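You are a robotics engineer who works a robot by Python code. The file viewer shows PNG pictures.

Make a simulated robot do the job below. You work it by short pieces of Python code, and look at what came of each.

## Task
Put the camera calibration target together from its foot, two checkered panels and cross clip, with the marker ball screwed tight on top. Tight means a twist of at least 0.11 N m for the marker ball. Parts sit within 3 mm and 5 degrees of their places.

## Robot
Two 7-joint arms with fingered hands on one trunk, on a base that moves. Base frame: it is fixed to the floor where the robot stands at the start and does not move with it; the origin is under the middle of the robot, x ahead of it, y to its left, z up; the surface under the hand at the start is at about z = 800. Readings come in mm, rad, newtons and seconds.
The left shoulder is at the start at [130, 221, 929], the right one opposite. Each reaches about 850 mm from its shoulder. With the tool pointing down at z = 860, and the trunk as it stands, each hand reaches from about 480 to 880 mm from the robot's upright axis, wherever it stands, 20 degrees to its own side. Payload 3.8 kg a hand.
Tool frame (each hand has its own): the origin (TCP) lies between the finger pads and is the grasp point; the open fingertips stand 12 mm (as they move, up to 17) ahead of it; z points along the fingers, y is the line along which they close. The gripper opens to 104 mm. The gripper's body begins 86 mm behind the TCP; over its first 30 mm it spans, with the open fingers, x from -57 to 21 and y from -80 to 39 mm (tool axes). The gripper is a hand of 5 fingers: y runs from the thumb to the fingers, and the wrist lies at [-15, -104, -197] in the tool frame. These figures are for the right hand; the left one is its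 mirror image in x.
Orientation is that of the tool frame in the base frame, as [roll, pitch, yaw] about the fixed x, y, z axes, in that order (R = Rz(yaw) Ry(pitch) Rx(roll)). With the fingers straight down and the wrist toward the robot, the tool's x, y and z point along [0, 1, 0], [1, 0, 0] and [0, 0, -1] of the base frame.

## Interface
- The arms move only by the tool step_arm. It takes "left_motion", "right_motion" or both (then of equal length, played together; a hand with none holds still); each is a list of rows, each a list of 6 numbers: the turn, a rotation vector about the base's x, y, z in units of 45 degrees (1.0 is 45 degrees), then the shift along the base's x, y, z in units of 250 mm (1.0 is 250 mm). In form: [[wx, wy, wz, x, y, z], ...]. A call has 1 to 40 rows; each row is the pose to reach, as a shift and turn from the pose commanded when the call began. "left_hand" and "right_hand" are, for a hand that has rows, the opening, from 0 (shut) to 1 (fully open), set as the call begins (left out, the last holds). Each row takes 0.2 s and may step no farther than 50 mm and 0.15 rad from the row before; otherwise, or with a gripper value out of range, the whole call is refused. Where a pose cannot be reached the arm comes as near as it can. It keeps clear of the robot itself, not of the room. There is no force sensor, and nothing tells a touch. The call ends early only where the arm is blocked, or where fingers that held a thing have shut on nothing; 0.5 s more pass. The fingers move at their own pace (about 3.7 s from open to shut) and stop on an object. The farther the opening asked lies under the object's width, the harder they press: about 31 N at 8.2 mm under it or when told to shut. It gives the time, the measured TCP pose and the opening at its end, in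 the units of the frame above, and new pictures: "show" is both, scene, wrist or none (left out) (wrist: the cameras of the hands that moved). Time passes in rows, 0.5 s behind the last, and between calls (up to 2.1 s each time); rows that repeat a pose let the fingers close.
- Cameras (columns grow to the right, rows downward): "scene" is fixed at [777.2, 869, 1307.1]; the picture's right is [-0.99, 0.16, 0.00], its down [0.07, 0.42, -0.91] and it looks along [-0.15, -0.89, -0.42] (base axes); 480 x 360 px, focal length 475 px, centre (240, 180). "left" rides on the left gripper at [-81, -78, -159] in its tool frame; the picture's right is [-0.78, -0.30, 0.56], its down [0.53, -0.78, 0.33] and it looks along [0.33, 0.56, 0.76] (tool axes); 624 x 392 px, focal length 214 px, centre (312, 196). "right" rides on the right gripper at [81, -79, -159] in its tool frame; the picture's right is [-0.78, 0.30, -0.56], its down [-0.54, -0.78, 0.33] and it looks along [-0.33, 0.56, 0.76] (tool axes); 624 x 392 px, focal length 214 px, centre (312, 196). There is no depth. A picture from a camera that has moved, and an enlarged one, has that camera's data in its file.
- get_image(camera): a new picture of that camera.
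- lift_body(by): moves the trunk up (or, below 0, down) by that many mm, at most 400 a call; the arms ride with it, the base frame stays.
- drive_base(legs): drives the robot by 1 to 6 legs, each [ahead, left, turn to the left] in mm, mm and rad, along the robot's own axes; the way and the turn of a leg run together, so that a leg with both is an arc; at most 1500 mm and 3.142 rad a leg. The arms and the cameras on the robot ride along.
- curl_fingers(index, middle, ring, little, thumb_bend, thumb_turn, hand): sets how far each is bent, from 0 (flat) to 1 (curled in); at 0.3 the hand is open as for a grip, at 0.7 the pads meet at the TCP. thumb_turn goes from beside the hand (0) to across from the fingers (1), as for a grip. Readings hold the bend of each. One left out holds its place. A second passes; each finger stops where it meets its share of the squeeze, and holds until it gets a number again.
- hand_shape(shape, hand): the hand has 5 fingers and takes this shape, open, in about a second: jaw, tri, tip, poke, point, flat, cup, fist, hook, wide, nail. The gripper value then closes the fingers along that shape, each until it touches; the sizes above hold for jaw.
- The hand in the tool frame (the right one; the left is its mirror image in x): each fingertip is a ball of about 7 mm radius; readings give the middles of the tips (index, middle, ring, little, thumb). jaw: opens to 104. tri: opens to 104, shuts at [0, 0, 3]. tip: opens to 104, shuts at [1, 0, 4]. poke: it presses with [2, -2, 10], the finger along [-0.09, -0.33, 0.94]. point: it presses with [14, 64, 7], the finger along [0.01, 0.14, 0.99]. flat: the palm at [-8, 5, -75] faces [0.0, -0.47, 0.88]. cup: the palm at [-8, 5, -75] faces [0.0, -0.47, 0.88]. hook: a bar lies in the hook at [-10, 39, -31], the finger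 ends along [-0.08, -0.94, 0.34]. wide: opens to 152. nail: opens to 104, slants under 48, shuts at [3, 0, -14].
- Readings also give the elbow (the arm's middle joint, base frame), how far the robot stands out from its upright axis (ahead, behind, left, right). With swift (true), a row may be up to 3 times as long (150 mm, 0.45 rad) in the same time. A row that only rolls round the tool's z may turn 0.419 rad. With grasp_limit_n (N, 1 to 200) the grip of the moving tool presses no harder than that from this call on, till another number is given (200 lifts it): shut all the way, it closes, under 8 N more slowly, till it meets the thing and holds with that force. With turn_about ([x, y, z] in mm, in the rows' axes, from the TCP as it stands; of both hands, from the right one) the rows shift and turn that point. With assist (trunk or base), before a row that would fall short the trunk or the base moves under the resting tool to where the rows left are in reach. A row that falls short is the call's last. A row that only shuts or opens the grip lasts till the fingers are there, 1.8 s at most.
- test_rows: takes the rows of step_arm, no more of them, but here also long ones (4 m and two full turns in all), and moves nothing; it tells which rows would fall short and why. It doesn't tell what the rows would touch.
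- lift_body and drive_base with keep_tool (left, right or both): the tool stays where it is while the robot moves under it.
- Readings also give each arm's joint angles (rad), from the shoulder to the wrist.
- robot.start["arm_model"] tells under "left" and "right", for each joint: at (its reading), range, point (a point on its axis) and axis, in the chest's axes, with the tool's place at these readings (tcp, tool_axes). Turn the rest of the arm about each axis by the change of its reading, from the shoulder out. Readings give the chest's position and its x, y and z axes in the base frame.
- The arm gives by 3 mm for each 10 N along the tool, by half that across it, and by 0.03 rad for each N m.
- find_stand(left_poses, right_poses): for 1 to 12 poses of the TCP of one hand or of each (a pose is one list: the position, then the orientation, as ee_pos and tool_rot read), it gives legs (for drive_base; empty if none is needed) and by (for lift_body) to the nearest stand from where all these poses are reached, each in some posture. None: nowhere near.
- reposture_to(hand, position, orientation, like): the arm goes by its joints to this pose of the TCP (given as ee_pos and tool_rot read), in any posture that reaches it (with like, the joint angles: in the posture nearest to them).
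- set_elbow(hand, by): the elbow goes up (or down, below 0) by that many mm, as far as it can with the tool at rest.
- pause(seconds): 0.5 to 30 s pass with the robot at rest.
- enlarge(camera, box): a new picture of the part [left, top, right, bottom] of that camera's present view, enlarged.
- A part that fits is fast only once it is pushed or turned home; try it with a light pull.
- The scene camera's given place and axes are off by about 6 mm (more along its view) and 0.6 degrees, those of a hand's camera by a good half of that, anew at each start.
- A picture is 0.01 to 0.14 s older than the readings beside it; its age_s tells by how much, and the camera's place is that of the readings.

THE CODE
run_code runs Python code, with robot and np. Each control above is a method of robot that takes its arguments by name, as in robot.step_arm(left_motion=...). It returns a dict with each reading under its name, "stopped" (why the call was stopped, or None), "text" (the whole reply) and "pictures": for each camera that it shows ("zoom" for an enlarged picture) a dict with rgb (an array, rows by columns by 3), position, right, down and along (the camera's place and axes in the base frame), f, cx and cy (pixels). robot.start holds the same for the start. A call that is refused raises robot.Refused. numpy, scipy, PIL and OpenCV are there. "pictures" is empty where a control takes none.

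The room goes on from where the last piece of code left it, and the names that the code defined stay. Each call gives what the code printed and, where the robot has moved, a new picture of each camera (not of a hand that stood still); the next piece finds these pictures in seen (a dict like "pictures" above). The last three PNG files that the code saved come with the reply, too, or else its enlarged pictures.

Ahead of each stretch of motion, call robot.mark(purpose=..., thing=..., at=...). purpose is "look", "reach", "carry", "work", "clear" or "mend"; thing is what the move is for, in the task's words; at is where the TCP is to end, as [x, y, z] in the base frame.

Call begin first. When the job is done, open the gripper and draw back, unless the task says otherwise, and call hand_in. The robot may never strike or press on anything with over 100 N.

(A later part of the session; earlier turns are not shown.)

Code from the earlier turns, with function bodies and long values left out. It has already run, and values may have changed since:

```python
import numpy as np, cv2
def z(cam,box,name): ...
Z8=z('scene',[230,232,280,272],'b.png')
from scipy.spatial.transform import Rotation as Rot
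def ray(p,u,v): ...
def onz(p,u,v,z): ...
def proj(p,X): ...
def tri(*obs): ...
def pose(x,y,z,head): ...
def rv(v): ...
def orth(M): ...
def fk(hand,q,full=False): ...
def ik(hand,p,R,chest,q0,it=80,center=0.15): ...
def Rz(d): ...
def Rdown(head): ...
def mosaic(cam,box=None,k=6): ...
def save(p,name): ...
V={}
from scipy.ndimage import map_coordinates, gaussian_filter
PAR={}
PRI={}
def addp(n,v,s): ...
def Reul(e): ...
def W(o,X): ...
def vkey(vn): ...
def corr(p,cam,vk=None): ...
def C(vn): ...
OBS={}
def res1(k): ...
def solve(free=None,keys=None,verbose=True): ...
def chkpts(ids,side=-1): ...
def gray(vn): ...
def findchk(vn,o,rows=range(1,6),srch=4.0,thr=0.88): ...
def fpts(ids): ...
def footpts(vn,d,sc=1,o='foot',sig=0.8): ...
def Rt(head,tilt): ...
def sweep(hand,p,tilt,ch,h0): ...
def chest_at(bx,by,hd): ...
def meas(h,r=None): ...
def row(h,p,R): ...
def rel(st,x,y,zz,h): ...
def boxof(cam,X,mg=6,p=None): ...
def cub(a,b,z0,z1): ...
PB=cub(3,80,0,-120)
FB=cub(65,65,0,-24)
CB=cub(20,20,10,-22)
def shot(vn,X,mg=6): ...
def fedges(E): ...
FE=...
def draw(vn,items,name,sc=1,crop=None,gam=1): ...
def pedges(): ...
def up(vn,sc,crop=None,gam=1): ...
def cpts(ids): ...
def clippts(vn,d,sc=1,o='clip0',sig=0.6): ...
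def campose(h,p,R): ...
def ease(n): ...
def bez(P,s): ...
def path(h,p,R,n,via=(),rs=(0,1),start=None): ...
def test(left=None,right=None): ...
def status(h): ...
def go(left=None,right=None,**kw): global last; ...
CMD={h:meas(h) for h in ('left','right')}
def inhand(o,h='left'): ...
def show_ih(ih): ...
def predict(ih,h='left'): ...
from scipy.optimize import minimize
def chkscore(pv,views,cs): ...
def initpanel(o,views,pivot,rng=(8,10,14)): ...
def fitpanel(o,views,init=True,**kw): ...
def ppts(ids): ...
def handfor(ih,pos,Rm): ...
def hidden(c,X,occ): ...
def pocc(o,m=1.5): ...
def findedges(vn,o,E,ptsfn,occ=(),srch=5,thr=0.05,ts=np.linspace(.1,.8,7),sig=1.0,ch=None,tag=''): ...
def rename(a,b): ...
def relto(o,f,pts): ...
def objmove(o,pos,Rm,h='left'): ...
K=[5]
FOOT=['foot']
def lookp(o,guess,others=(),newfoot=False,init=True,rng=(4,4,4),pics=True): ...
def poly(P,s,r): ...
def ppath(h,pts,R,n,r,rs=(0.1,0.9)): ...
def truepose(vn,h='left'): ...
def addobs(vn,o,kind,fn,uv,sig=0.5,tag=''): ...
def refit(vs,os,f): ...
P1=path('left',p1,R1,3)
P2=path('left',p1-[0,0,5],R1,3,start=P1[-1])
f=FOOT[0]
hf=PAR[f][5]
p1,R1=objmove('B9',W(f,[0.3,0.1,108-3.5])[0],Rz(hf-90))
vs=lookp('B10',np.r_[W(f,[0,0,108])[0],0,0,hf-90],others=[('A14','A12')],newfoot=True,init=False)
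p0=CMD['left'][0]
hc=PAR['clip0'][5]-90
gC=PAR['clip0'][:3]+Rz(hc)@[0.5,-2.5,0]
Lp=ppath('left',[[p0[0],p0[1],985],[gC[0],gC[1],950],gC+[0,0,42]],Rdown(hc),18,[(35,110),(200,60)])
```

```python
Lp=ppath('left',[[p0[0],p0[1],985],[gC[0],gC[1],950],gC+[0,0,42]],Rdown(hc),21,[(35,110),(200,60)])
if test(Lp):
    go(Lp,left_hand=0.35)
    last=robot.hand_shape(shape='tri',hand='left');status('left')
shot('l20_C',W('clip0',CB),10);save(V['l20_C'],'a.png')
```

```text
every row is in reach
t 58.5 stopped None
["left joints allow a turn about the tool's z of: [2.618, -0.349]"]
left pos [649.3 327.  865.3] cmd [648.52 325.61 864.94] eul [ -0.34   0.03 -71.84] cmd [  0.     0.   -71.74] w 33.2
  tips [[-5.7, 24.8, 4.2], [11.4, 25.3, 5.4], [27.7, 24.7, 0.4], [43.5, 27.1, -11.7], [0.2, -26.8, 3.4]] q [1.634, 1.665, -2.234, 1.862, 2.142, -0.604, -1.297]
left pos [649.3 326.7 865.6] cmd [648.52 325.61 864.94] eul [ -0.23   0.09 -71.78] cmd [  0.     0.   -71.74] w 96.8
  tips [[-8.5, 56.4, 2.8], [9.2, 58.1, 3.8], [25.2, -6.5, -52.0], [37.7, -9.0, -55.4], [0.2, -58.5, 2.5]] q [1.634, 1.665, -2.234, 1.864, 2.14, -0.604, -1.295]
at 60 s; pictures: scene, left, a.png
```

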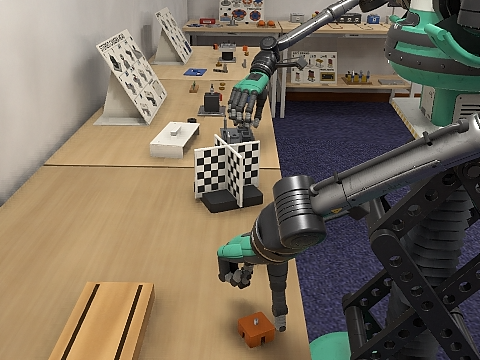

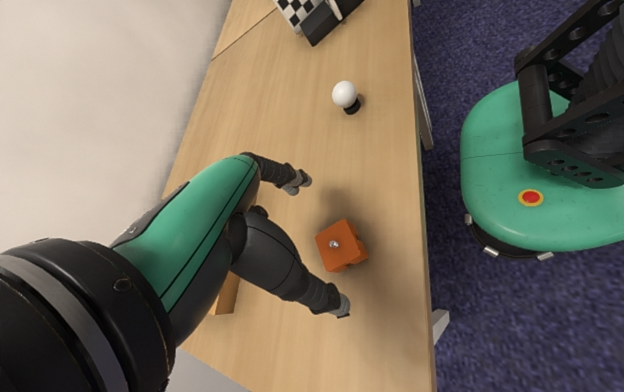

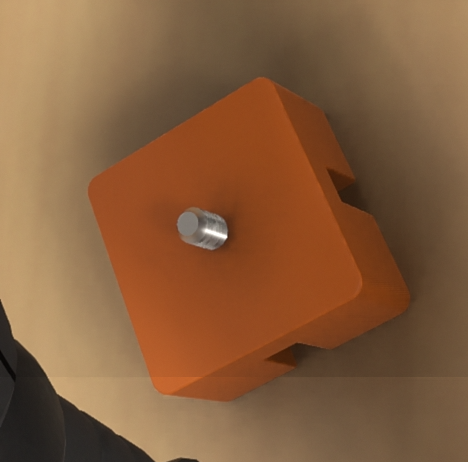

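```python
def findedges(vn,o,E,ptsfn,occ=(),srch=5,thr=0.05,ts=np.linspace(.1,.8,7),sig=1.0,mask=None,tag=''):
    c=C(vn)
    if '_l' not in V[vn]: V[vn]['_l']=np.log(V[vn]['rgb'].astype(np.float32)+30)
    g=V[vn]['_l']
    A=ptsfn([e[0] for e in E]);B=ptsfn([e[1] for e in E]);ids=[];uv=[]
    s=np.arange(-srch-2,srch+2.01,.25);al=np.arange(-4,4.1,1)
    for k in range(len(E)):
        X=W(o,A[k]+ts[:,None]*(B[k]-A[k]));hd=hidden(c,X,occ);q=proj(c,X)
        d=q[-1]-q[0];d/=np.linalg.norm(d);n=np.array([-d[1],d[0]])
        for qq,hh in zip(q,hd):
            if hh or qq.min()<srch+7 or qq[0]>g.shape[1]-srch-7 or qq[1]>g.shape[0]-srch-7: continue
            P=qq-0.5+s[:,None,None]*n+al[None,:,None]*d
            pr=np.array([map_coordinates(V[vn]['rgb'][...,j],[P[...,1],P[...,0]],order=1,output=float).mean(1) for j in range(3)])
            gr=np.linalg.norm([gaussian_filter(x,4,order=1) for x in pr],axis=0)[8:-8]*4/(np.linalg.norm(pr.mean(1))+25);i=gr.argmax()
            if gr[i]<thr or i in(0,len(gr)-1): continue
            u=qq+n*s[8+i]
            if mask is not None and not (mask[tuple((u+3*n).astype(int)[::-1])] or mask[tuple((u-3*n).astype(int)[::-1])]): continue
            ids.append(k);uv.append(u)
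    ids=np.array(ids,int)
    if len(ids): addobs(vn,o,'ln',lambda ids=ids:(ptsfn([e[0] for e in E])[ids],ptsfn([e[1] for e in E])[ids]),uv,sig,tag+'L')
    else: OBS.pop((vn,o,'ln',tag+'L'),None)
    return len(ids)
def clipE(vn,o):
    cl=(C(vn)['position']-PAR[o][:3])@Reul(PAR[o][3:]);E=[]
    for ax in (0,1):
        for s in (2,-2):
            P=lambda b,c:(s,b,c) if ax==0 else (b,s,c)
            E.append((P(-3,0),P(3,0)))
            if cl[ax]*s/2-21>0.15*np.linalg.norm(cl):
                E+=[(P(-3,2),P(-1,2)),(P(1,2),P(3,2)),(P(-1,2),P(-1,1)),(P(1,2),P(1,1)),(P(-1,1),P(1,1))]
    return E
def orange(vn):
    im=V[vn]['rgb'].astype(float);return (im[...,0]>1.45*im[...,1])&(im[...,0]>2.2*im[...,2])&(im[...,0]>35)
def findclip(vn,o,srch=5,occ=()): return findedges(vn,o,clipE(vn,o),cpts,occ,srch,thr=0.015,ts=np.linspace(.2,.8,5),sig=0.8,mask=orange(vn))
def cedges(vn,o):
    E=clipE(vn,o);return cpts([e[0] for e in E]),cpts([e[1] for e in E])
clippts('l20_C',{(0,0,3):(189,222),(-2,-1,1):(326,167),(-2,1,1):(341,200),(-2,-1,2):(356,179),(-2,1,2):(372,214),(-1,2,1):(297,342),(1,2,1):(263,359)},sig=1.2)
solve(['v_l20'],verbose=False)
for sr in (7,4,3):
    print([findclip(v,'clip0',sr) for v in ('s0_clip','l0_clip','l1_clip','l20_C','r0_misc')]);solve(['v_l20','clip0','cd'],verbose=sr==3,keys=[k for k in OBS if k[1]=='clip0'])
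draw('l20_C',[('clip0',cedges('l20_C','clip0'))],'a.png',2);draw('s0_clip',[('clip0',cedges('s0_clip','clip0'))],'b.png',2)
V['l20_ball']=mosaic('left',[322,72,372,122]);save(up('l20_ball',3,gam=.6),'c.png')
print(truepose('l20_C')[0])
```

```text
[70, 41, 35, 70, 40]
[70, 45, 42, 70, 43]
[70, 45, 45, 70, 44]
v_l20 [-0.13 -0.32 -0.03 -0.02 -0.02  0.01] +- [0.41 0.4  0.32 0.1  0.1  0.09]
clip0 [650.73 326.93 823.07  -0.01  -0.    18.34] +- [0.02 0.02 0.05 0.02 0.02 0.06]
cd [20.91  3.41 13.84 21.49  9.2 ] +- [0.02 0.02 0.06 0.06 0.16]
s0_clip/clip0 9 0.62; l0_clip/clip0 5 0.93; l1_clip/clip0 3 0.54; r0_misc/clip0 4 0.62; l20_C/clip0 7 1.10; s0_clip/clip0L 70 0.06; l0_clip/clip0L 45 0.38; l1_clip/clip0L 45 0.36; l20_C/clip0L 70 0.33; r0_misc/clip0L 44 0.32
[649.39 326.49 865.83]
at 62 s; pictures: a.png, b.png, c.png
```

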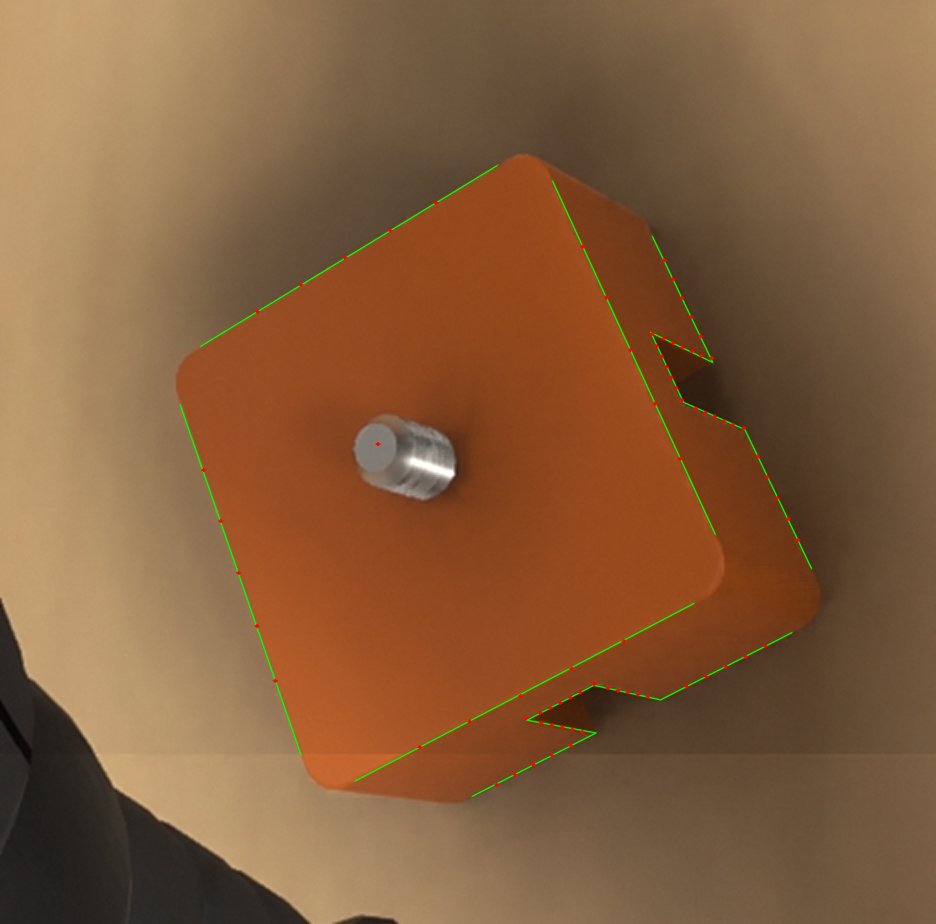

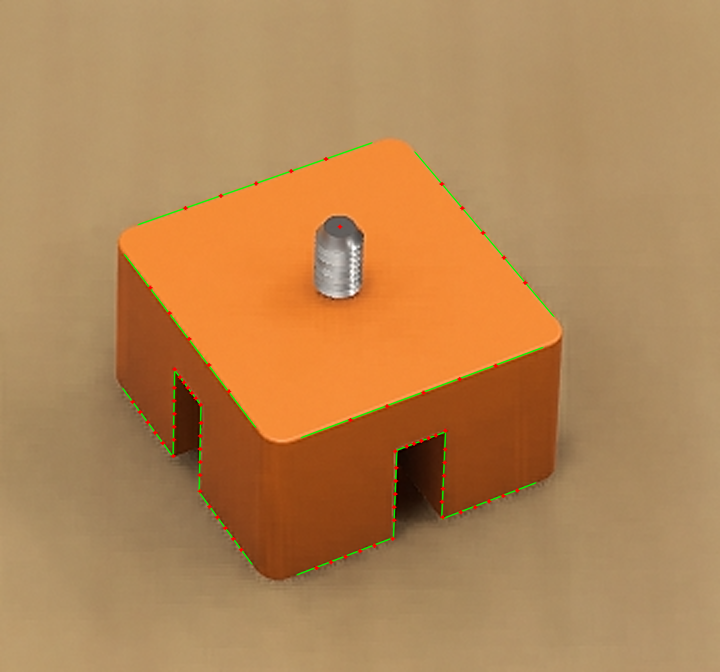

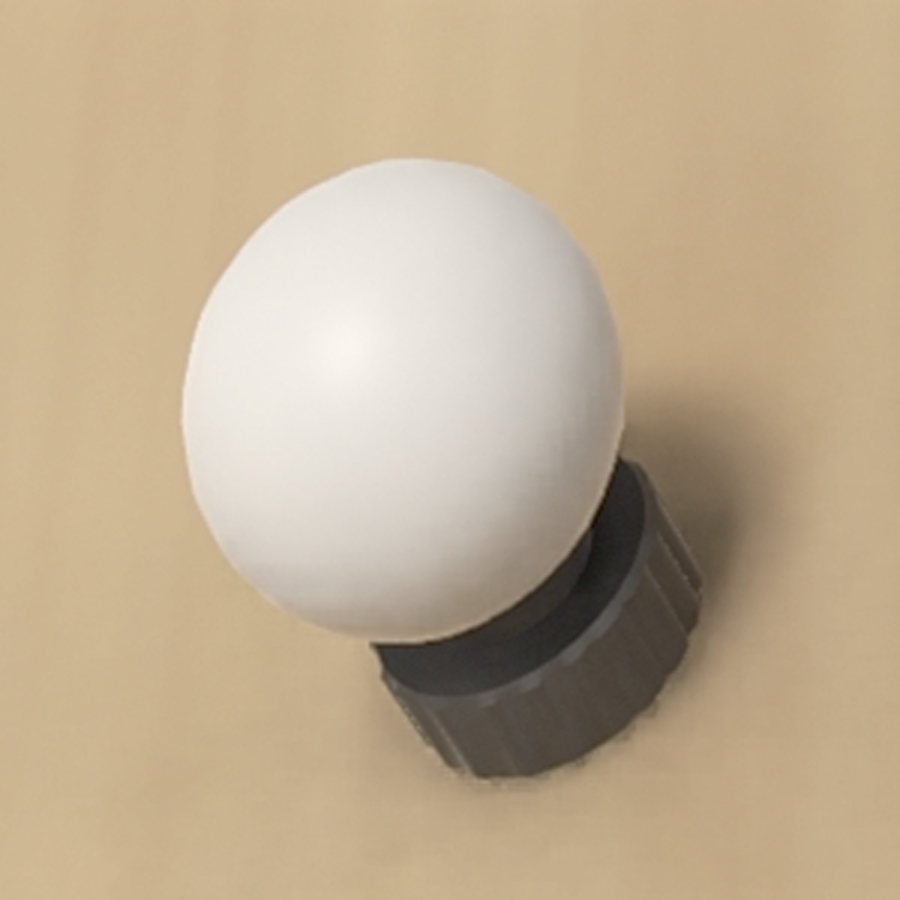

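```python
def sphere_outline(c,X,r,n=60):
    d=X-c['position'];D=np.linalg.norm(d);d/=D;u=np.cross(d,[0,0,1.]);u/=np.linalg.norm(u);v=np.cross(d,u)
    a=np.linspace(0,2*np.pi,n,endpoint=False)
    return X-d*r*r/D+r*np.sqrt(1-(r/D)**2)*(np.cos(a)[:,None]*u+np.sin(a)[:,None]*v)
def drawpts(vn,Xs,name,sc=2,gam=0.6,crop=None):
    c=C(vn);im=up(vn,sc,gam=gam).copy()
    for X in Xs:
        for q in proj(c,X): cv2.circle(im,tuple(int(round(t)) for t in (q*sc-.5)*16),14,(0,255,0),-1,cv2.LINE_AA,4)
    if crop: im=im[int(crop[1]*sc):int(crop[3]*sc),int(crop[0]*sc):int(crop[2]*sc)]
    save(im,name)
def tipsw(vn,h='left'):
    p,R=truepose(vn,h);return p+np.array(last[h+'_fingertips'])@R.T
T=tipsw('l20_C')[[0,1,4]]
shot('s20_T',T,10);shot('r20_T',np.r_[T,W('clip0',CB)],8)
print(findclip('r20_T','clip0',4));solve(['v_r20'])
for v,nm in (('s20_T','a'),('r20_T','b')): drawpts(v,[sphere_outline(C(v),t,7,24) for t in T],nm+'.png',2 if v[0]=='s' else 3)
```

```text
70
v_r20 [-0.01 -0.29  0.16  0.05  0.02 -0.04] +- [0.74 0.72 0.75 0.06 0.08 0.1 ]
r20_T/clip0L 70 0.30
at 64 s; pictures: a.png, b.png
```

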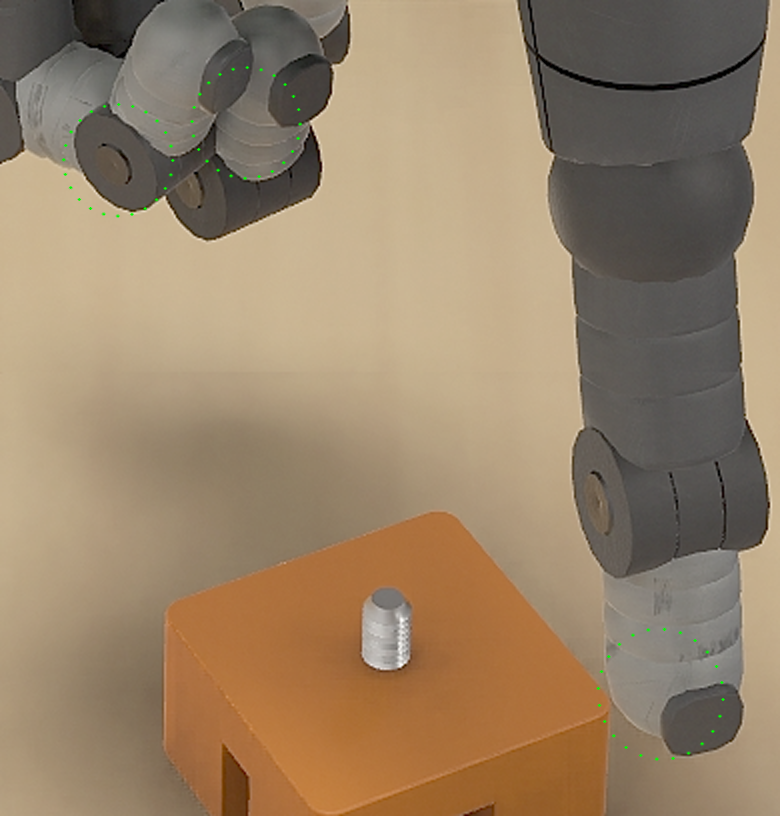

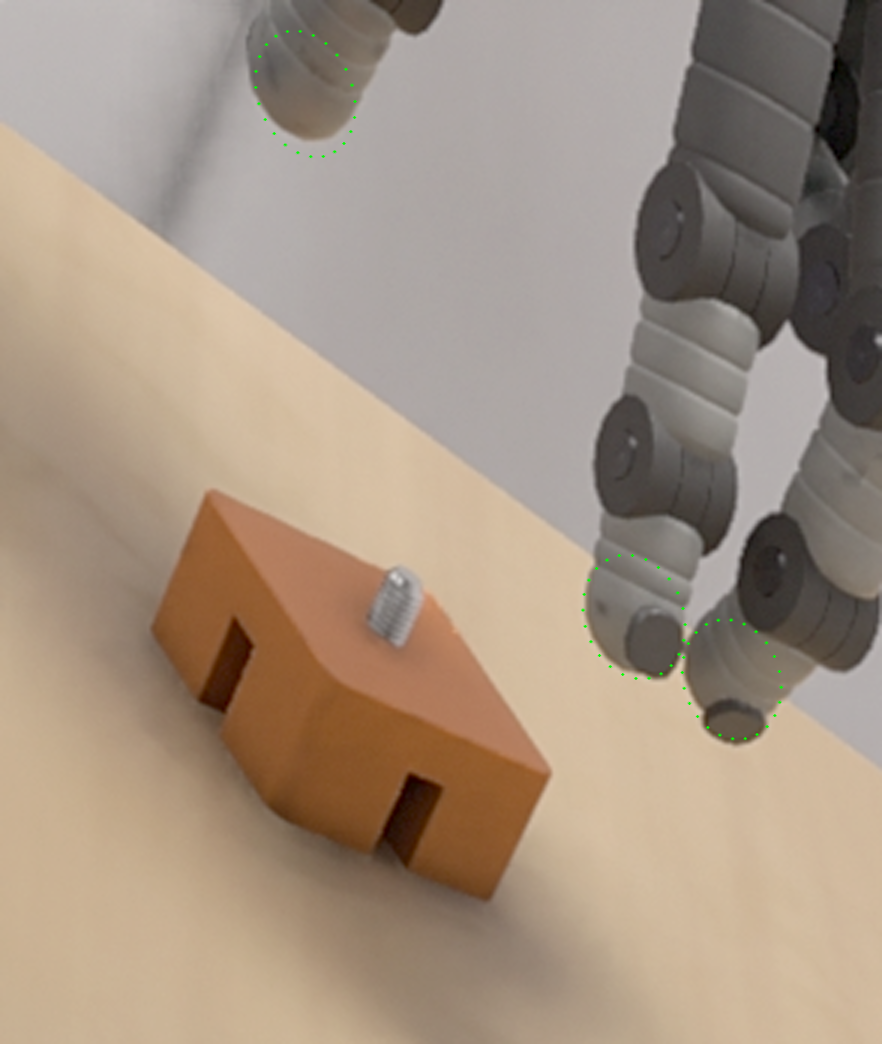

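```python
CMD['left']=truepose('l20_C');hc=PAR['clip0'][5]-90
gC=PAR['clip0'][:3]+Rz(hc)@[0.7,0.2,-3]
robot.mark(purpose='reach',thing='cross clip',at=list(gC))
go(path('left',gC,Rdown(hc),7),left_hand=0.54)
shot('l21_C',W('clip0',CB),14)
for sr in (9,4): findclip('l21_C','clip0',sr);solve(['v_l21'],verbose=sr==4)
T=tipsw('l21_C')[[0,1,4]];print((T-PAR['clip0'][:3])@Rz(hc))
shot('s21_T',np.r_[T,W('clip0',CB)],8);shot('r21_T',np.r_[T,W('clip0',CB)],8)
for v,nm in (('s21_T','a'),('l21_C','b')): drawpts(v,[sphere_outline(C(v),t,7,24) for t in T],nm+'.png',1.5)
```

```text
t 65.6 stopped None
["left joints allow a turn about the tool's z of: [2.618, -0.175]"]
left pos [649.7 325.6 819.8] cmd [651.14 326.33 820.07] eul [ -0.34   0.03 -71.89] cmd [  0.    -0.   -71.66] w 54.7
  tips [[-8.4, 34.4, 4.2], [9.6, 35.4, 2.5], [24.6, -8.0, -54.6], [35.6, -9.0, -62.0], [0.3, -34.8, 2.8]] q [1.553, 1.531, -2.309, 1.751, 2.388, -0.478, -1.525]
v_l21 [-0.9  -0.03 -1.29  0.   -0.06 -0.1 ] +- [0.34 0.37 0.2  0.11 0.1  0.08]
l21_C/clip0L 60 0.36
[[ 34.94  -9.53  -5.82]
 [ 35.98   8.47  -4.23]
 [-34.24  -0.66  -4.52]]
at 66 s; pictures: scene, left, a.png, b.png
```

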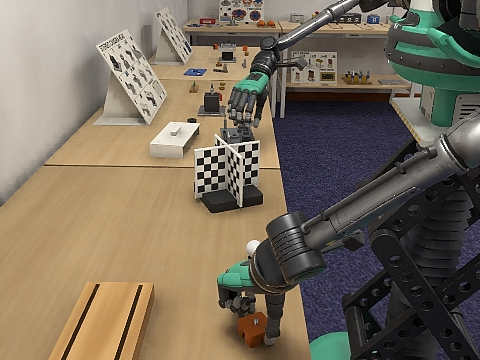

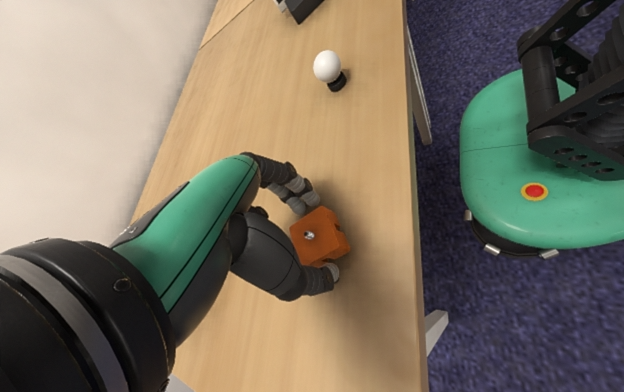

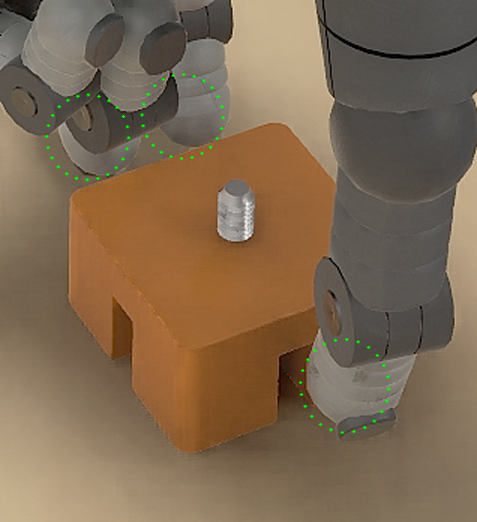

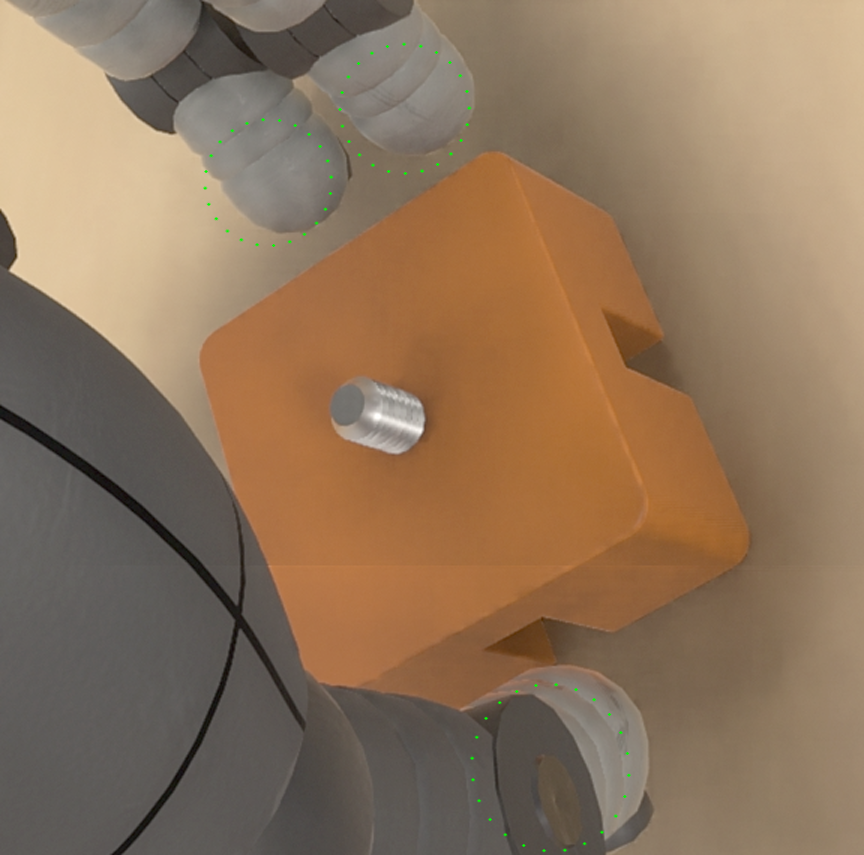

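```python
pc=CMD['left'][0]+Rz(hc)@[0,0.5,-1.5]
go([(pc,CMD['left'][1])]*6,left_hand=0.28)
robot.mark(purpose='carry',thing='cross clip',at=list(W(FOOT[0],[0,0,118])[0]))
go(path('left',CMD['left'][0]+[0,0,30],CMD['left'][1],4))
def initclip(o,views,rng=(8,8,10)):
    cs=[C(v) for v in views];G=[]
    for v in views:
        im=cv2.GaussianBlur(V[v]['rgb'].astype(np.float32),(0,0),1)
        g=np.sqrt((cv2.Sobel(im,-1,1,0)**2+cv2.Sobel(im,-1,0,1)**2).sum(2))/8/(np.linalg.norm(im,axis=2)+25)
        g=np.minimum(g,0.05)*cv2.dilate(orange(v).astype(np.uint8),np.ones((5,5)));G.append(cv2.GaussianBlur(g,(0,0),2)+cv2.GaussianBlur(g,(0,0),6))
    Ps=[]
    for v in views:
        A,B=cedges(v,o);Ps.append(np.concatenate([a+np.linspace(0,1,int(np.linalg.norm(b-a)/2))[:,None]*(b-a) for a,b in zip(A,B)]))
    p0=PAR[o].copy();Rm=Reul(p0[3:]);piv=W(o,[0,0,-6])[0]
    def pv(x):
        Rn=Rm@Reul(x[3:]);return piv+Rn@[0,0,6]+x[:3],Rn
    def sc(x):
        p,Rn=pv(x);s=0
        for c,g,P in zip(cs,G,Ps):
            q=proj(c,P@Rn.T+p)-.5;s+=map_coordinates(g,[q[:,1],q[:,0]],order=1).mean()
        return -s
    rg=np.random.default_rng(0);cand=rg.uniform(-1,1,(3000,6))*np.r_[3,3,3,rng];cand[0]=0
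    s=np.array([sc(x) for x in cand])
    b=min([minimize(sc,cand[i],method='Nelder-Mead',options=dict(initial_simplex=cand[i]+np.r_[np.zeros((1,6)),np.eye(6)*1.5],maxfev=600,fatol=1e-7)) for i in np.argsort(s)[:5]],key=lambda r:r.fun)
    p,Rn=pv(b.x);PAR[o]=np.r_[p,Rot.from_matrix(Rn).as_euler('xyz',degrees=True)];PRI[o]=PAR[o].copy();print('init',b.x,round(-b.fun,4))
addp('clip1',PAR['clip0']+[0,0,30,0,0,0],[10,10,10,10,10,10]);vs=['l22_C','s22_C','r22_C']
for v in vs: shot(v,W('clip1',CB),12)
initclip('clip1',vs)
for sr in (6,4,3):
    n=[findclip(v,'clip1',sr) for v in vs];solve(['clip1','v_l22','v_r22'],verbose=sr==3)
IH=inhand('clip1');show_ih(IH)
for v,nm in zip(vs,'ab'): draw(v,[('clip1',cedges(v,'clip1'))],nm+'.png',1.5,gam=.7)
```

```text
t 67.3 stopped None
["left joints allow a turn about the tool's z of: [2.618, -0.175]"]
left pos [650.8 325.6 818.8] cmd [651.61 326.48 818.57] eul [ -0.29   0.03 -71.72] cmd [  0.    -0.   -71.66] w 33.3
  tips [[-8.6, 24.4, 4.4], [9.6, 25.8, 2.6], [24.9, -6.2, -64.6], [36.1, -7.4, -68.9], [-0.4, -25.0, 3.2]] q [1.545, 1.52, -2.309, 1.742, 2.407, -0.473, -1.541]
t 68.6 stopped None
["left joints allow a turn about the tool's z of: [2.618, -0.349]"]
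left pos [650.3 327.  850.9] cmd [651.61 326.48 848.57] eul [ -0.23   0.03 -71.26] cmd [  0.    -0.   -71.66] w 34.9
  tips [[-9.2, 26.1, 4.3], [9.6, 25.8, 2.6], [25.2, -3.9, -65.9], [36.9, -6.0, -69.7], [-0.4, -25.0, 3.2]] q [1.588, 1.623, -2.243, 1.827, 2.208, -0.55, -1.356]
init [ 0.1  -0.41  1.81  0.41 -0.87 -0.44] 0.1141
clip1 [650.77 326.21 855.08   0.59  -0.68  18.14] +- [0.12 0.53 0.48 0.17 0.14 0.15]
v_l22 [ 0.25 -0.47 -0.32  0.   -0.09  0.12] +- [0.47 0.48 0.53 0.12 0.12 0.13]
v_r22 [ 0.11  0.08 -0.24  0.02 -0.05  0.06] +- [0.74 0.74 0.76 0.07 0.09 0.11]
l22_C/clip1L 44 0.32; s22_C/clip1L 49 0.36; r22_C/clip1L 48 0.30
in hand [0.89 0.18 4.18] [ 0.56 -0.91 89.4 ]
at 69 s; pictures: scene, left, a.png, b.png
```

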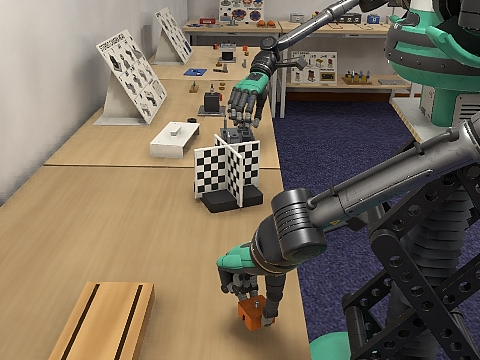

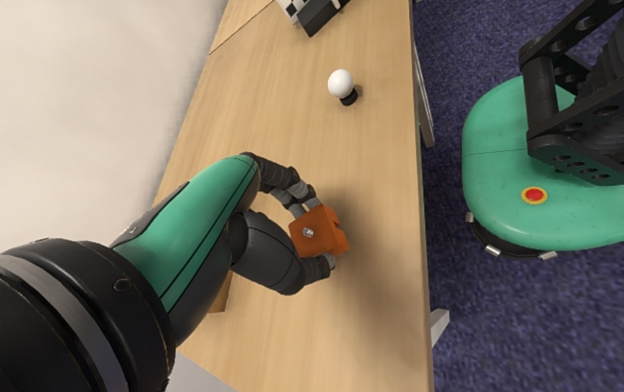

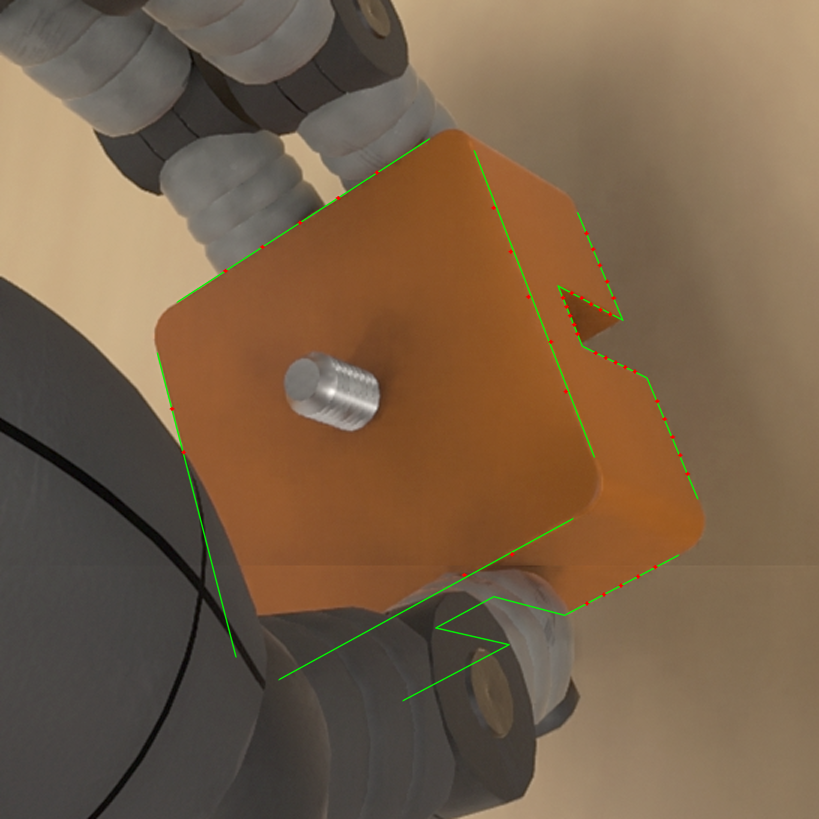

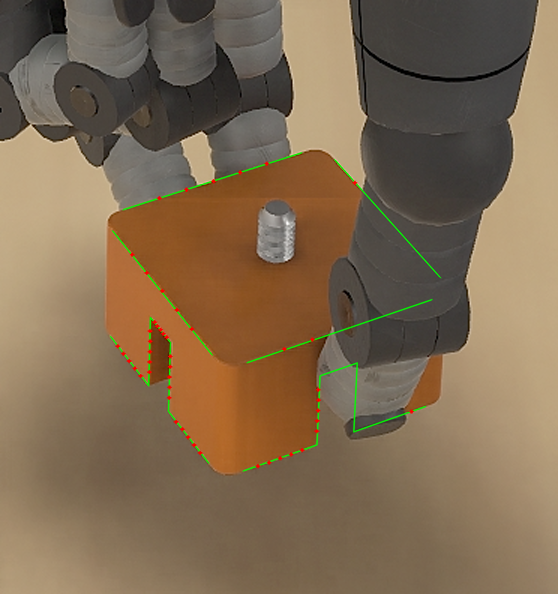

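```python
f=FOOT[0];hf=PAR[f][5];CMD['left']=meas('left')
p,R=handfor(IH,W(f,[0,0,108+21.5+9])[0],Rz(hf))
Lp=ppath('left',[[648,300,985],p+[0,0,30],p],R,19,[(130,180),(90,24)])
print(np.array([x[0] for x in Lp])[8:].round())
PAN=['A14','B10'];K[0]=22
def cross(a,b):
    # frame of the crossing at the top edges
    na,nb=Reul(PAR[a][3:])[:,0],Reul(PAR[b][3:])[:,0];zt=(PAR[a][2]+PAR[b][2])/2
    X=np.linalg.solve(np.array([na,nb,[0,0,1]]),[na@PAR[a][:3],nb@PAR[b][:3],zt])
    return X,orth(np.array([na,-nb,np.cross(na,-nb)]).T)
def looktop(X,free_foot=True):
    K[0]+=1;k=K[0];a,b,f='A%d_'%k,'B%d_'%k,'foot%d'%k
    addp(a,PAR[PAN[0]],[5,5,5,3,3,3]);addp(b,PAR[PAN[1]],[5,5,5,3,3,3]);addp(f,PAR[FOOT[0]],[5,5,.1,.02,.02,3])
    PAN[:]=[a,b];FOOT[0]=f
    X=np.r_[W(a,PB),W(b,PB),W(f,FB),X];vs=['%s%d_P'%(c,k) for c in 'lsr']
    for v in vs: shot(v,X,8)
    for it in range(2):
        n=[findchk(v,o) for o in (a,b) for v in vs];m=[findedges(v,f,FE,fpts,[pocc(a),pocc(b)],srch=6 if it==0 else 3,thr=0.03) for v in vs]
        solve([a,b,f]+[vkey(v) for v in vs if vkey(v) in PAR],verbose=False)
    print(n,m,f,PAR[f]);return vs
def lookc(o,guess,rng=(4,4,4)):
    addp(o,guess,[10,10,10,10,10,10]);vs=looktop(W(o,CB));initclip(o,vs,rng)
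    for sr in (6,4,3):
        n=[findclip(v,o,sr,[pocc(x,.5) for x in PAN]) for v in vs];solve([o,*PAN,FOOT[0]]+[vkey(v) for v in vs if vkey(v) in PAR],verbose=False)
    print(n,'res',[round(np.median(np.abs(res1(q)))*OBS[q][2]*1.48,2).item() for q in OBS if q[0] in vs])
    X,Rx=cross(*PAN);print('cross',X,Rot.from_matrix(Rx).as_euler('xyz',degrees=True),PAR[PAN[0]][2],PAR[PAN[1]][2])
    print(o,PAR[o],'bottom rel',(W(o,[0,0,-21.5])[0]-X)@Rx,'rot rel',Rot.from_matrix(Rx.T@Reul(PAR[o][3:])).as_euler('xyz',degrees=True))
    ims=[]
    for v in vs:
        q=proj(C(v),W(o,[0,0,-12]))[0].astype(int);h={'l':260,'s':110,'r':190}[v[0]]
        ims.append(cv2.resize(cv2.getRectSubPix(V[v]['rgb'],(2*h,2*h),tuple(map(float,q))),(480,480),interpolation=cv2.INTER_CUBIC))
    save(np.hstack(ims),'a.png');return vs
if test(Lp):
    go(Lp);vs=lookc('clip2',predict(IH));show_ih(inhand('clip2'))
```

```text
[[ 640.  145.  986.]
 [ 638.   97.  987.]
 [ 636.   49.  987.]
 [ 634.    4.  988.]
 [ 632.  -37.  988.]
 [ 630.  -72.  988.]
 [ 628. -102.  985.]
 [ 627. -124.  979.]
 [ 627. -135.  970.]
 [ 627. -136.  961.]
 [ 627. -136.  959.]]
every row is in reach
t 72.7 stopped None
["left joints allow a turn about the tool's z of: [2.793, -2.793]"]
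left pos [ 626.7 -136.6  957.3] cmd [ 626.62 -136.29  958.76] eul [ -0.69  -0.43 -76.13] cmd [ -0.91  -0.55 -75.71] w 35.1
  tips [[-8.7, 24.7, 4.3], [8.5, 25.3, 3.6], [25.2, -3.9, -65.9], [36.9, -6.0, -69.7], [-0.4, -25.0, 3.2]] q [1.503, 0.473, -1.799, 1.792, 1.161, -0.703, 0.435]
[22, 15, 18, 15, 25, 16] [28, 26, 25] foot23 [ 627.   -137.11  824.45   -0.05    0.01   13.67]
init [ 0.38  0.08 -0.65 -0.51  1.31 -0.22] 0.1241
[43, 51, 44] res [0.09, 0.14, 0.23, 0.13, 0.1, 0.27, 0.52, 0.53, 0.58, 0.34, 0.34, 0.36]
cross [ 627.17 -136.94  932.47] [ 0.02  0.01 13.78] 932.461287824586 932.4718475036647
clip2 [ 627.61 -137.22  960.94   -0.08    0.9    13.23] bottom rel [ 0.03 -0.4   6.97] rot rel [-0.1   0.89 -0.54]
in hand [0.84 0.7  3.64] [ 0.36  0.21 89.37]
at 73 s; pictures: scene, left, a.png
```

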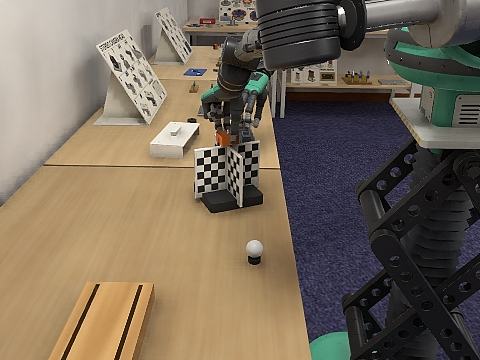

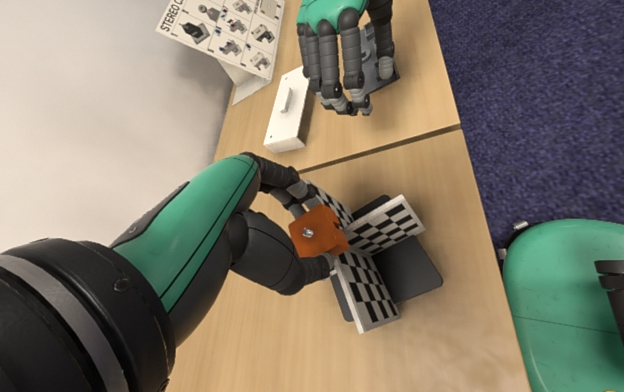

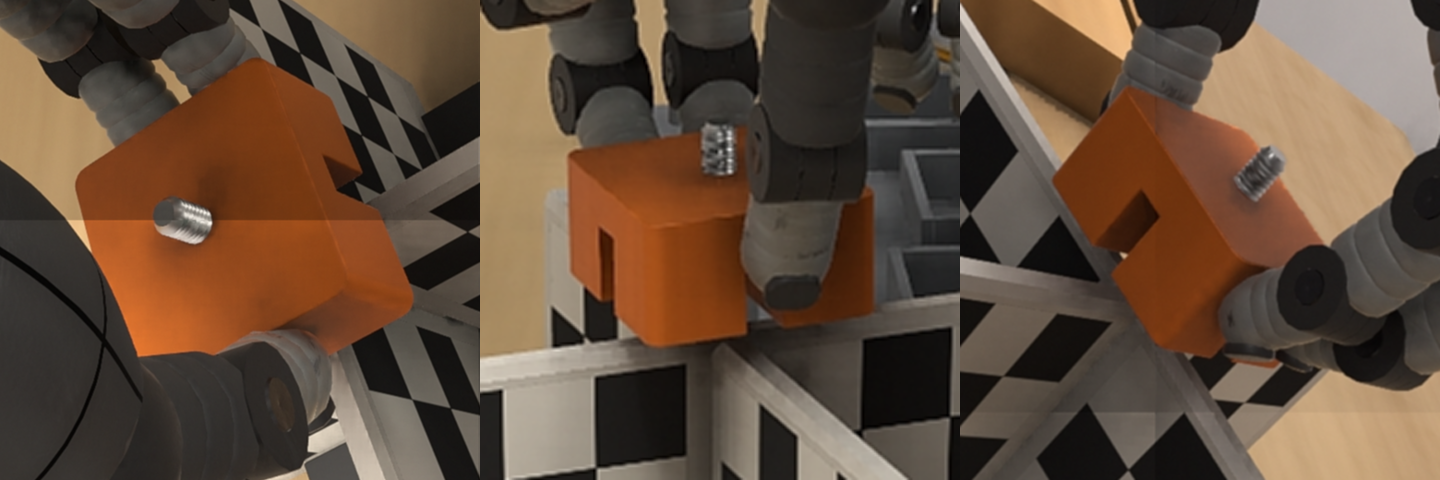

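```python
X,Rx=cross(*PAN)
p,R=objmove('clip2',X+Rx@[0,0,21.5-5.5],Rx)
robot.mark(purpose='carry',thing='cross clip',at=list(p))
go(path('left',p,R,5))
vs=lookc('clip3',np.r_[X+[0,0,18],0,0,hf]);show_ih(inhand('clip3'))
```

```text
t 74.0 stopped None
["left joints allow a turn about the tool's z of: [2.793, -2.793]"]
left pos [ 625.9 -137.3  944.3] cmd [ 626.23 -136.01  946.29] eul [  0.4   -0.32 -75.68] cmd [ -0.02  -0.47 -75.17] w 35.1
  tips [[-8.7, 24.7, 4.3], [8.5, 25.3, 3.6], [25.2, -3.9, -65.9], [36.9, -6.0, -69.7], [-0.4, -25.0, 3.2]] q [1.48, 0.461, -1.81, 1.785, 1.094, -0.702, 0.475]
[19, 15, 18, 15, 25, 15] [27, 28, 25] foot24 [ 626.96 -137.05  824.46   -0.05    0.     13.65]
init [ 0.31 -0.59 -2.29 -0.29  0.07 -0.23] 0.1115
[38, 41, 39] res [0.12, 0.17, 0.19, 0.21, 0.12, 0.27, 0.49, 0.52, 0.68, 0.42, 0.37, 0.69]
cross [ 627.25 -137.23  932.44] [ 0.17  0.04 13.77] 932.428402196312 932.4525277574821
clip3 [ 627.49 -137.53  948.23   -0.12    0.03   13.6 ] bottom rel [ 0.15 -0.41 -5.7 ] rot rel [-0.29 -0.01 -0.17]
in hand [0.64 1.51 3.92] [ 0.2   0.43 89.28]
at 74 s; pictures: scene, left, a.png
```

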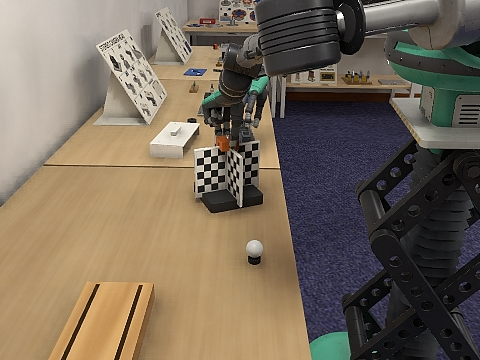

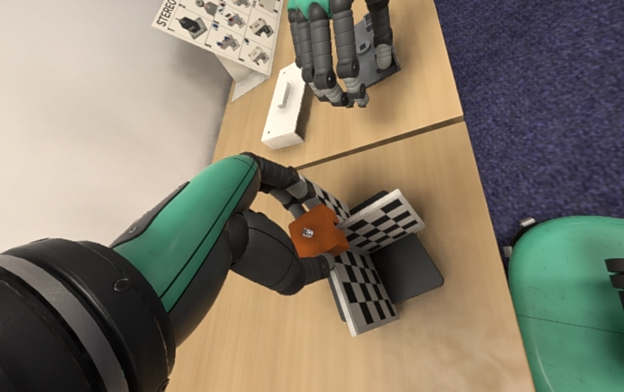

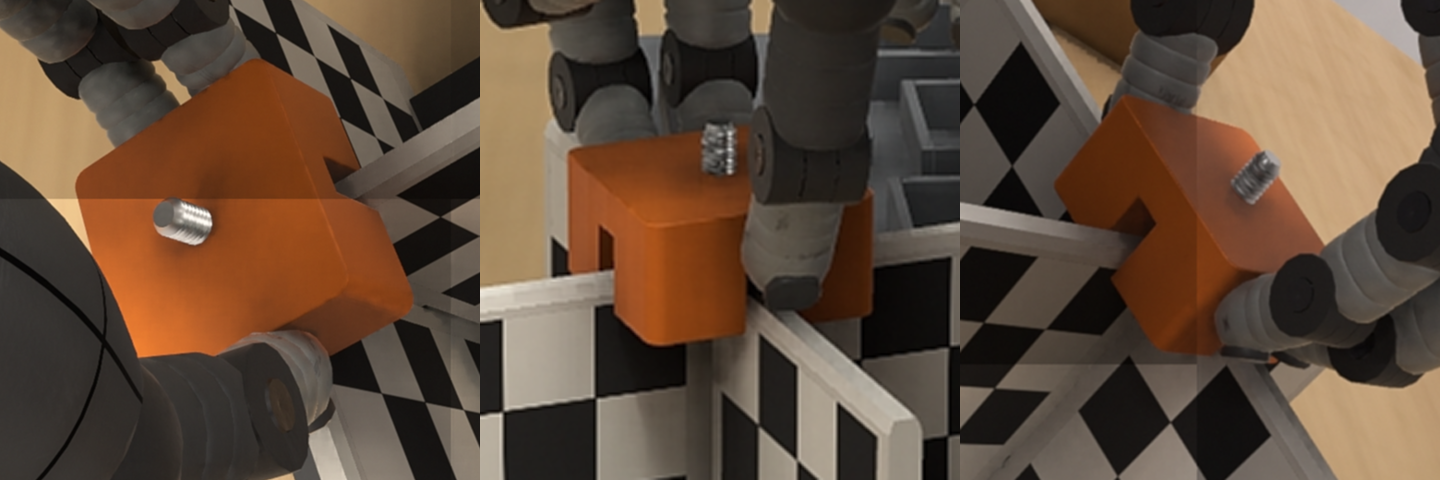

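```python
p0,Rc=CMD['left']
robot.mark(purpose='work',thing='cross clip',at=list(p0+[0,0,8]))
go([(p0+[0,0,dz],Rc) for dz in (0.5,1,2,7,15,19)],left_hand=0.45)
vs=lookc('clip4',PAR['clip3']+[0,0,-4,0,0,0]);show_ih(inhand('clip4'))
```

```text
t 76.4 stopped None
["left joints allow a turn about the tool's z of: [2.967, -2.793]"]
left pos [ 627.2 -137.1  964.7] cmd [ 626.23 -136.01  965.29] eul [  0.52  -0.44 -75.68] cmd [ -0.02  -0.47 -75.17] w 47.2
  tips [[-9.7, 31.1, 4.2], [9.4, 30.0, 4.0], [24.8, -7.1, -54.2], [36.7, -7.9, -61.6], [0.1, -32.2, 3.0]] q [1.511, 0.473, -1.785, 1.81, 1.133, -0.735, 0.464]
[21, 15, 18, 15, 25, 15] [27, 29, 25] foot25 [ 626.99 -137.12  824.45   -0.05    0.     13.61]
init [ 0.08  0.16 -3.97 -0.03 -0.05  0.14] 0.1296
[30, 46, 34] res [0.12, 0.18, 0.24, 0.16, 0.1, 0.29, 0.42, 0.44, 0.45, 0.34, 0.36, 0.36]
cross [ 627.25 -137.21  932.39] [ 0.13  0.04 13.8 ] 932.3666719700025 932.4197381312067
clip4 [ 627.58 -137.43  940.28   -0.03   -0.06   13.79] bottom rel [  0.3   -0.34 -13.61] rot rel [-0.16 -0.1  -0.  ]
in hand [  0.23   0.07 -24.43] [ 0.4   0.46 89.47]
at 76 s; pictures: scene, left, a.png
```

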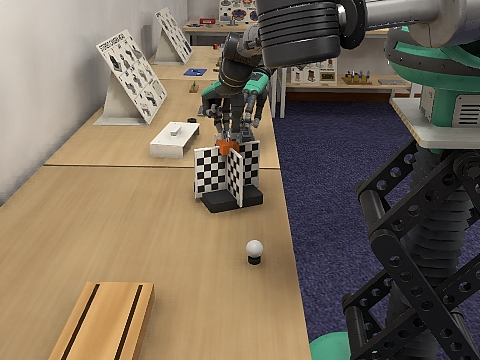

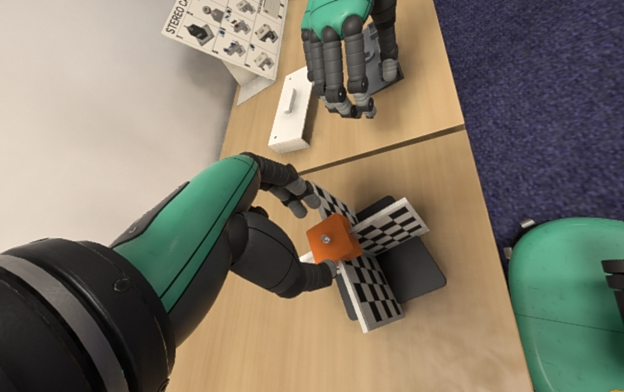

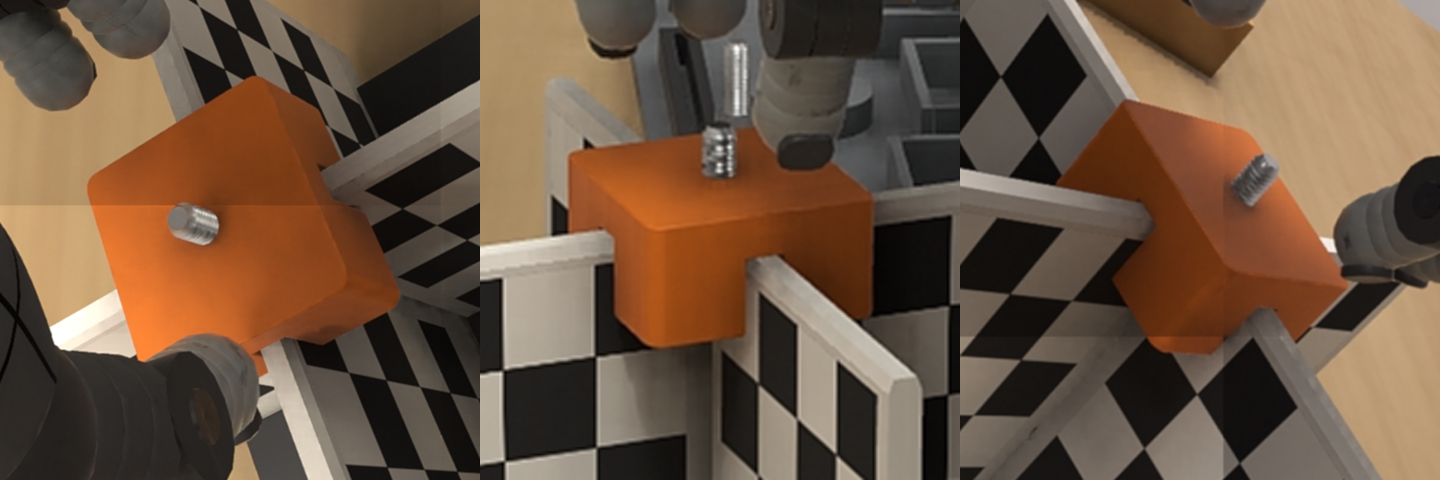

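```python
addp('bd',[15,11,28,10],[1,1,3,2]) # ball radius, collar radius, centre height, collar height
X,e=tri((C('s0_ball'),*proj(V['s0_ball'],onz(Z8,237,150,830))[0]),(C('l20_ball'),403/3,400/3));print(X,e)
addp('ball0',np.r_[X,0,0,0],[10,10,10,.02,.02,.02])
def bpts(ids):
    r,rc,h,hc=PAR['bd'];out=[]
    for t in ids:
        if t[0]=='s': out.append(r*np.array(t[1]))
        else:
            a=t[1];out.append([rc*np.cos(a)-t[3]*np.sin(a),rc*np.sin(a)+t[3]*np.cos(a),-h+t[2]*hc])
    return np.array(out)
def ballE(vn,o):
    c=C(vn);Rm=Reul(PAR[o][3:]);X=PAR[o][:3];r,rc,h,hc=PAR['bd']
    P=(sphere_outline(c,X,r,40)-X)@Rm/r;T=(np.roll(P,-1,0)-np.roll(P,1,0))*0.2
    Es=[(('s',p-t),('s',p+t)) for p,t in zip(P,T)]
    cl=(c['position']-X)@Rm;a0=np.arctan2(cl[1],cl[0]);da=np.arccos(min(1,rc/np.hypot(cl[0],cl[1])))
    Ec=[(('c',a,0,-.5),('c',a,0,.5)) for a in a0+np.linspace(-da,da,17)[1:-1]]
    Ec+=[(('c',a0+s*da,u-.05,0),('c',a0+s*da,u+.05,0)) for s in (1,-1) for u in (.2,.35,.5,.65,.8)]
    def vis(e):
        p=bpts(e).mean(0);d=cl-p;d/=np.linalg.norm(d);return np.linalg.norm(np.cross(p,d))>r+0.8
    return Es,[e for e in Ec if vis(e)]
def findball(vn,o,srch=5,collar=True):
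    Es,Ec=ballE(vn,o);im=V[vn]['rgb'].astype(float)
    q=proj(C(vn),PAR[o][:3])[0].astype(int)
    white=(im.min(2)>0.68*im.max(2))&(im.max(2)>70)
    n=findedges(vn,o,Es,bpts,(),srch,0.02,np.array([.3,.7]),1.0,white,'S')
    m=findedges(vn,o,Ec,bpts,(),srch,0.04,np.array([.3,.7]),1.0,im.max(2)<75,'C') if collar and Ec else 0
    return n,m
def bdraw(vn,o):
    Es,Ec=ballE(vn,o);E=Es+Ec+[(('c',a,1,-.5),('c',a,1,.5)) for a in np.linspace(0,6.28,24)];return (o,(bpts([e[0] for e in E]),bpts([e[1] for e in E])))
vb=['s0_ball','l0_ball','l1_ball','l20_ball','r0_misc']
for sr in (10,6,4,3):
    n=[findball(v,'ball0',sr) for v in vb];solve(['ball0','bd'],keys=[k for k in OBS if k[1]=='ball0'],verbose=sr==3)
draw('s0_ball',[bdraw('s0_ball','ball0')],'a.png',2,gam=.6);draw('l20_ball',[bdraw('l20_ball','ball0')],'b.png',2,gam=.6)
f=FOOT[0];hf=PAR[f][5]
def Rside(dn):
    zt=Rz(hf)@[0,np.cos(np.radians(dn)),-np.sin(np.radians(dn))];yt=Rz(hf)@[1,0,0];return np.array([np.cross(yt,zt),yt,zt]).T
ch=(np.array(last['chest position']),np.array(last['chest axes']).T)
for dn in (25,35,45):
    R=Rside(dn);p=W(f,[0.5,-65,60])[0];c=campose('right',p,R);q,e,mg,el=ik('right',p,R,ch,last['right_joint angles'])
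    print(dn,'cam',c['position'].round(),'wrist',(p+R@[-15,-104,-197]).round(),proj(c,[[627,-137,940],[627,-137,990],[627,-137,824]]).round().tolist(),q,round(e,1),round(mg,2),el.round(),np.degrees(Rot.from_matrix(R@meas('right')[1].T).magnitude()))
```

```text
[615.74 135.84 829.01] [0.11 0.11]
ball0 [615.8  136.56 829.29   0.01  -0.01   0.  ] +- [0.02 0.02 0.04 0.02 0.02 0.02]
bd [15.87 11.82 27.46 10.  ] +- [0.01 0.03 0.07 2.  ]
s0_ball/ball0SL 64 0.38; s0_ball/ball0CL 50 0.30; l0_ball/ball0SL 80 0.40; l0_ball/ball0CL 32 0.39; l1_ball/ball0SL 80 0.73; l20_ball/ball0SL 58 0.73; l20_ball/ball0CL 50 0.38; r0_misc/ball0SL 78 0.75; r0_misc/ball0CL 44 0.51
25 cam [ 592. -326. 1025.] wrist [ 585. -404.  954.] [[220.0, 201.0], [171.0, 160.0], [289.0, 259.0]] [ 0.42  0.56 -0.45  1.14  1.94 -1.21 -0.38] 0.0 0.79 [ 275. -340. 1046.] 72.5081630512027
35 cam [ 586. -300. 1042.] wrist [ 582. -390.  985.] [[218.0, 193.0], [172.0, 145.0], [278.0, 254.0]] [ 0.45  0.7  -0.62  1.31  1.95 -1.03 -0.34] 0.0 0.91 [ 263. -370. 1068.] 64.9899547357016
45 cam [ 579. -272. 1054.] wrist [ 577. -370. 1013.] [[220.0, 185.0], [179.0, 131.0], [267.0, 248.0]] [ 0.59  0.87 -0.9   1.46  1.96 -0.82 -0.28] 0.0 0.9 [ 262. -403. 1106.] 58.13321156847985
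at 76 s; pictures: a.png, b.png
```

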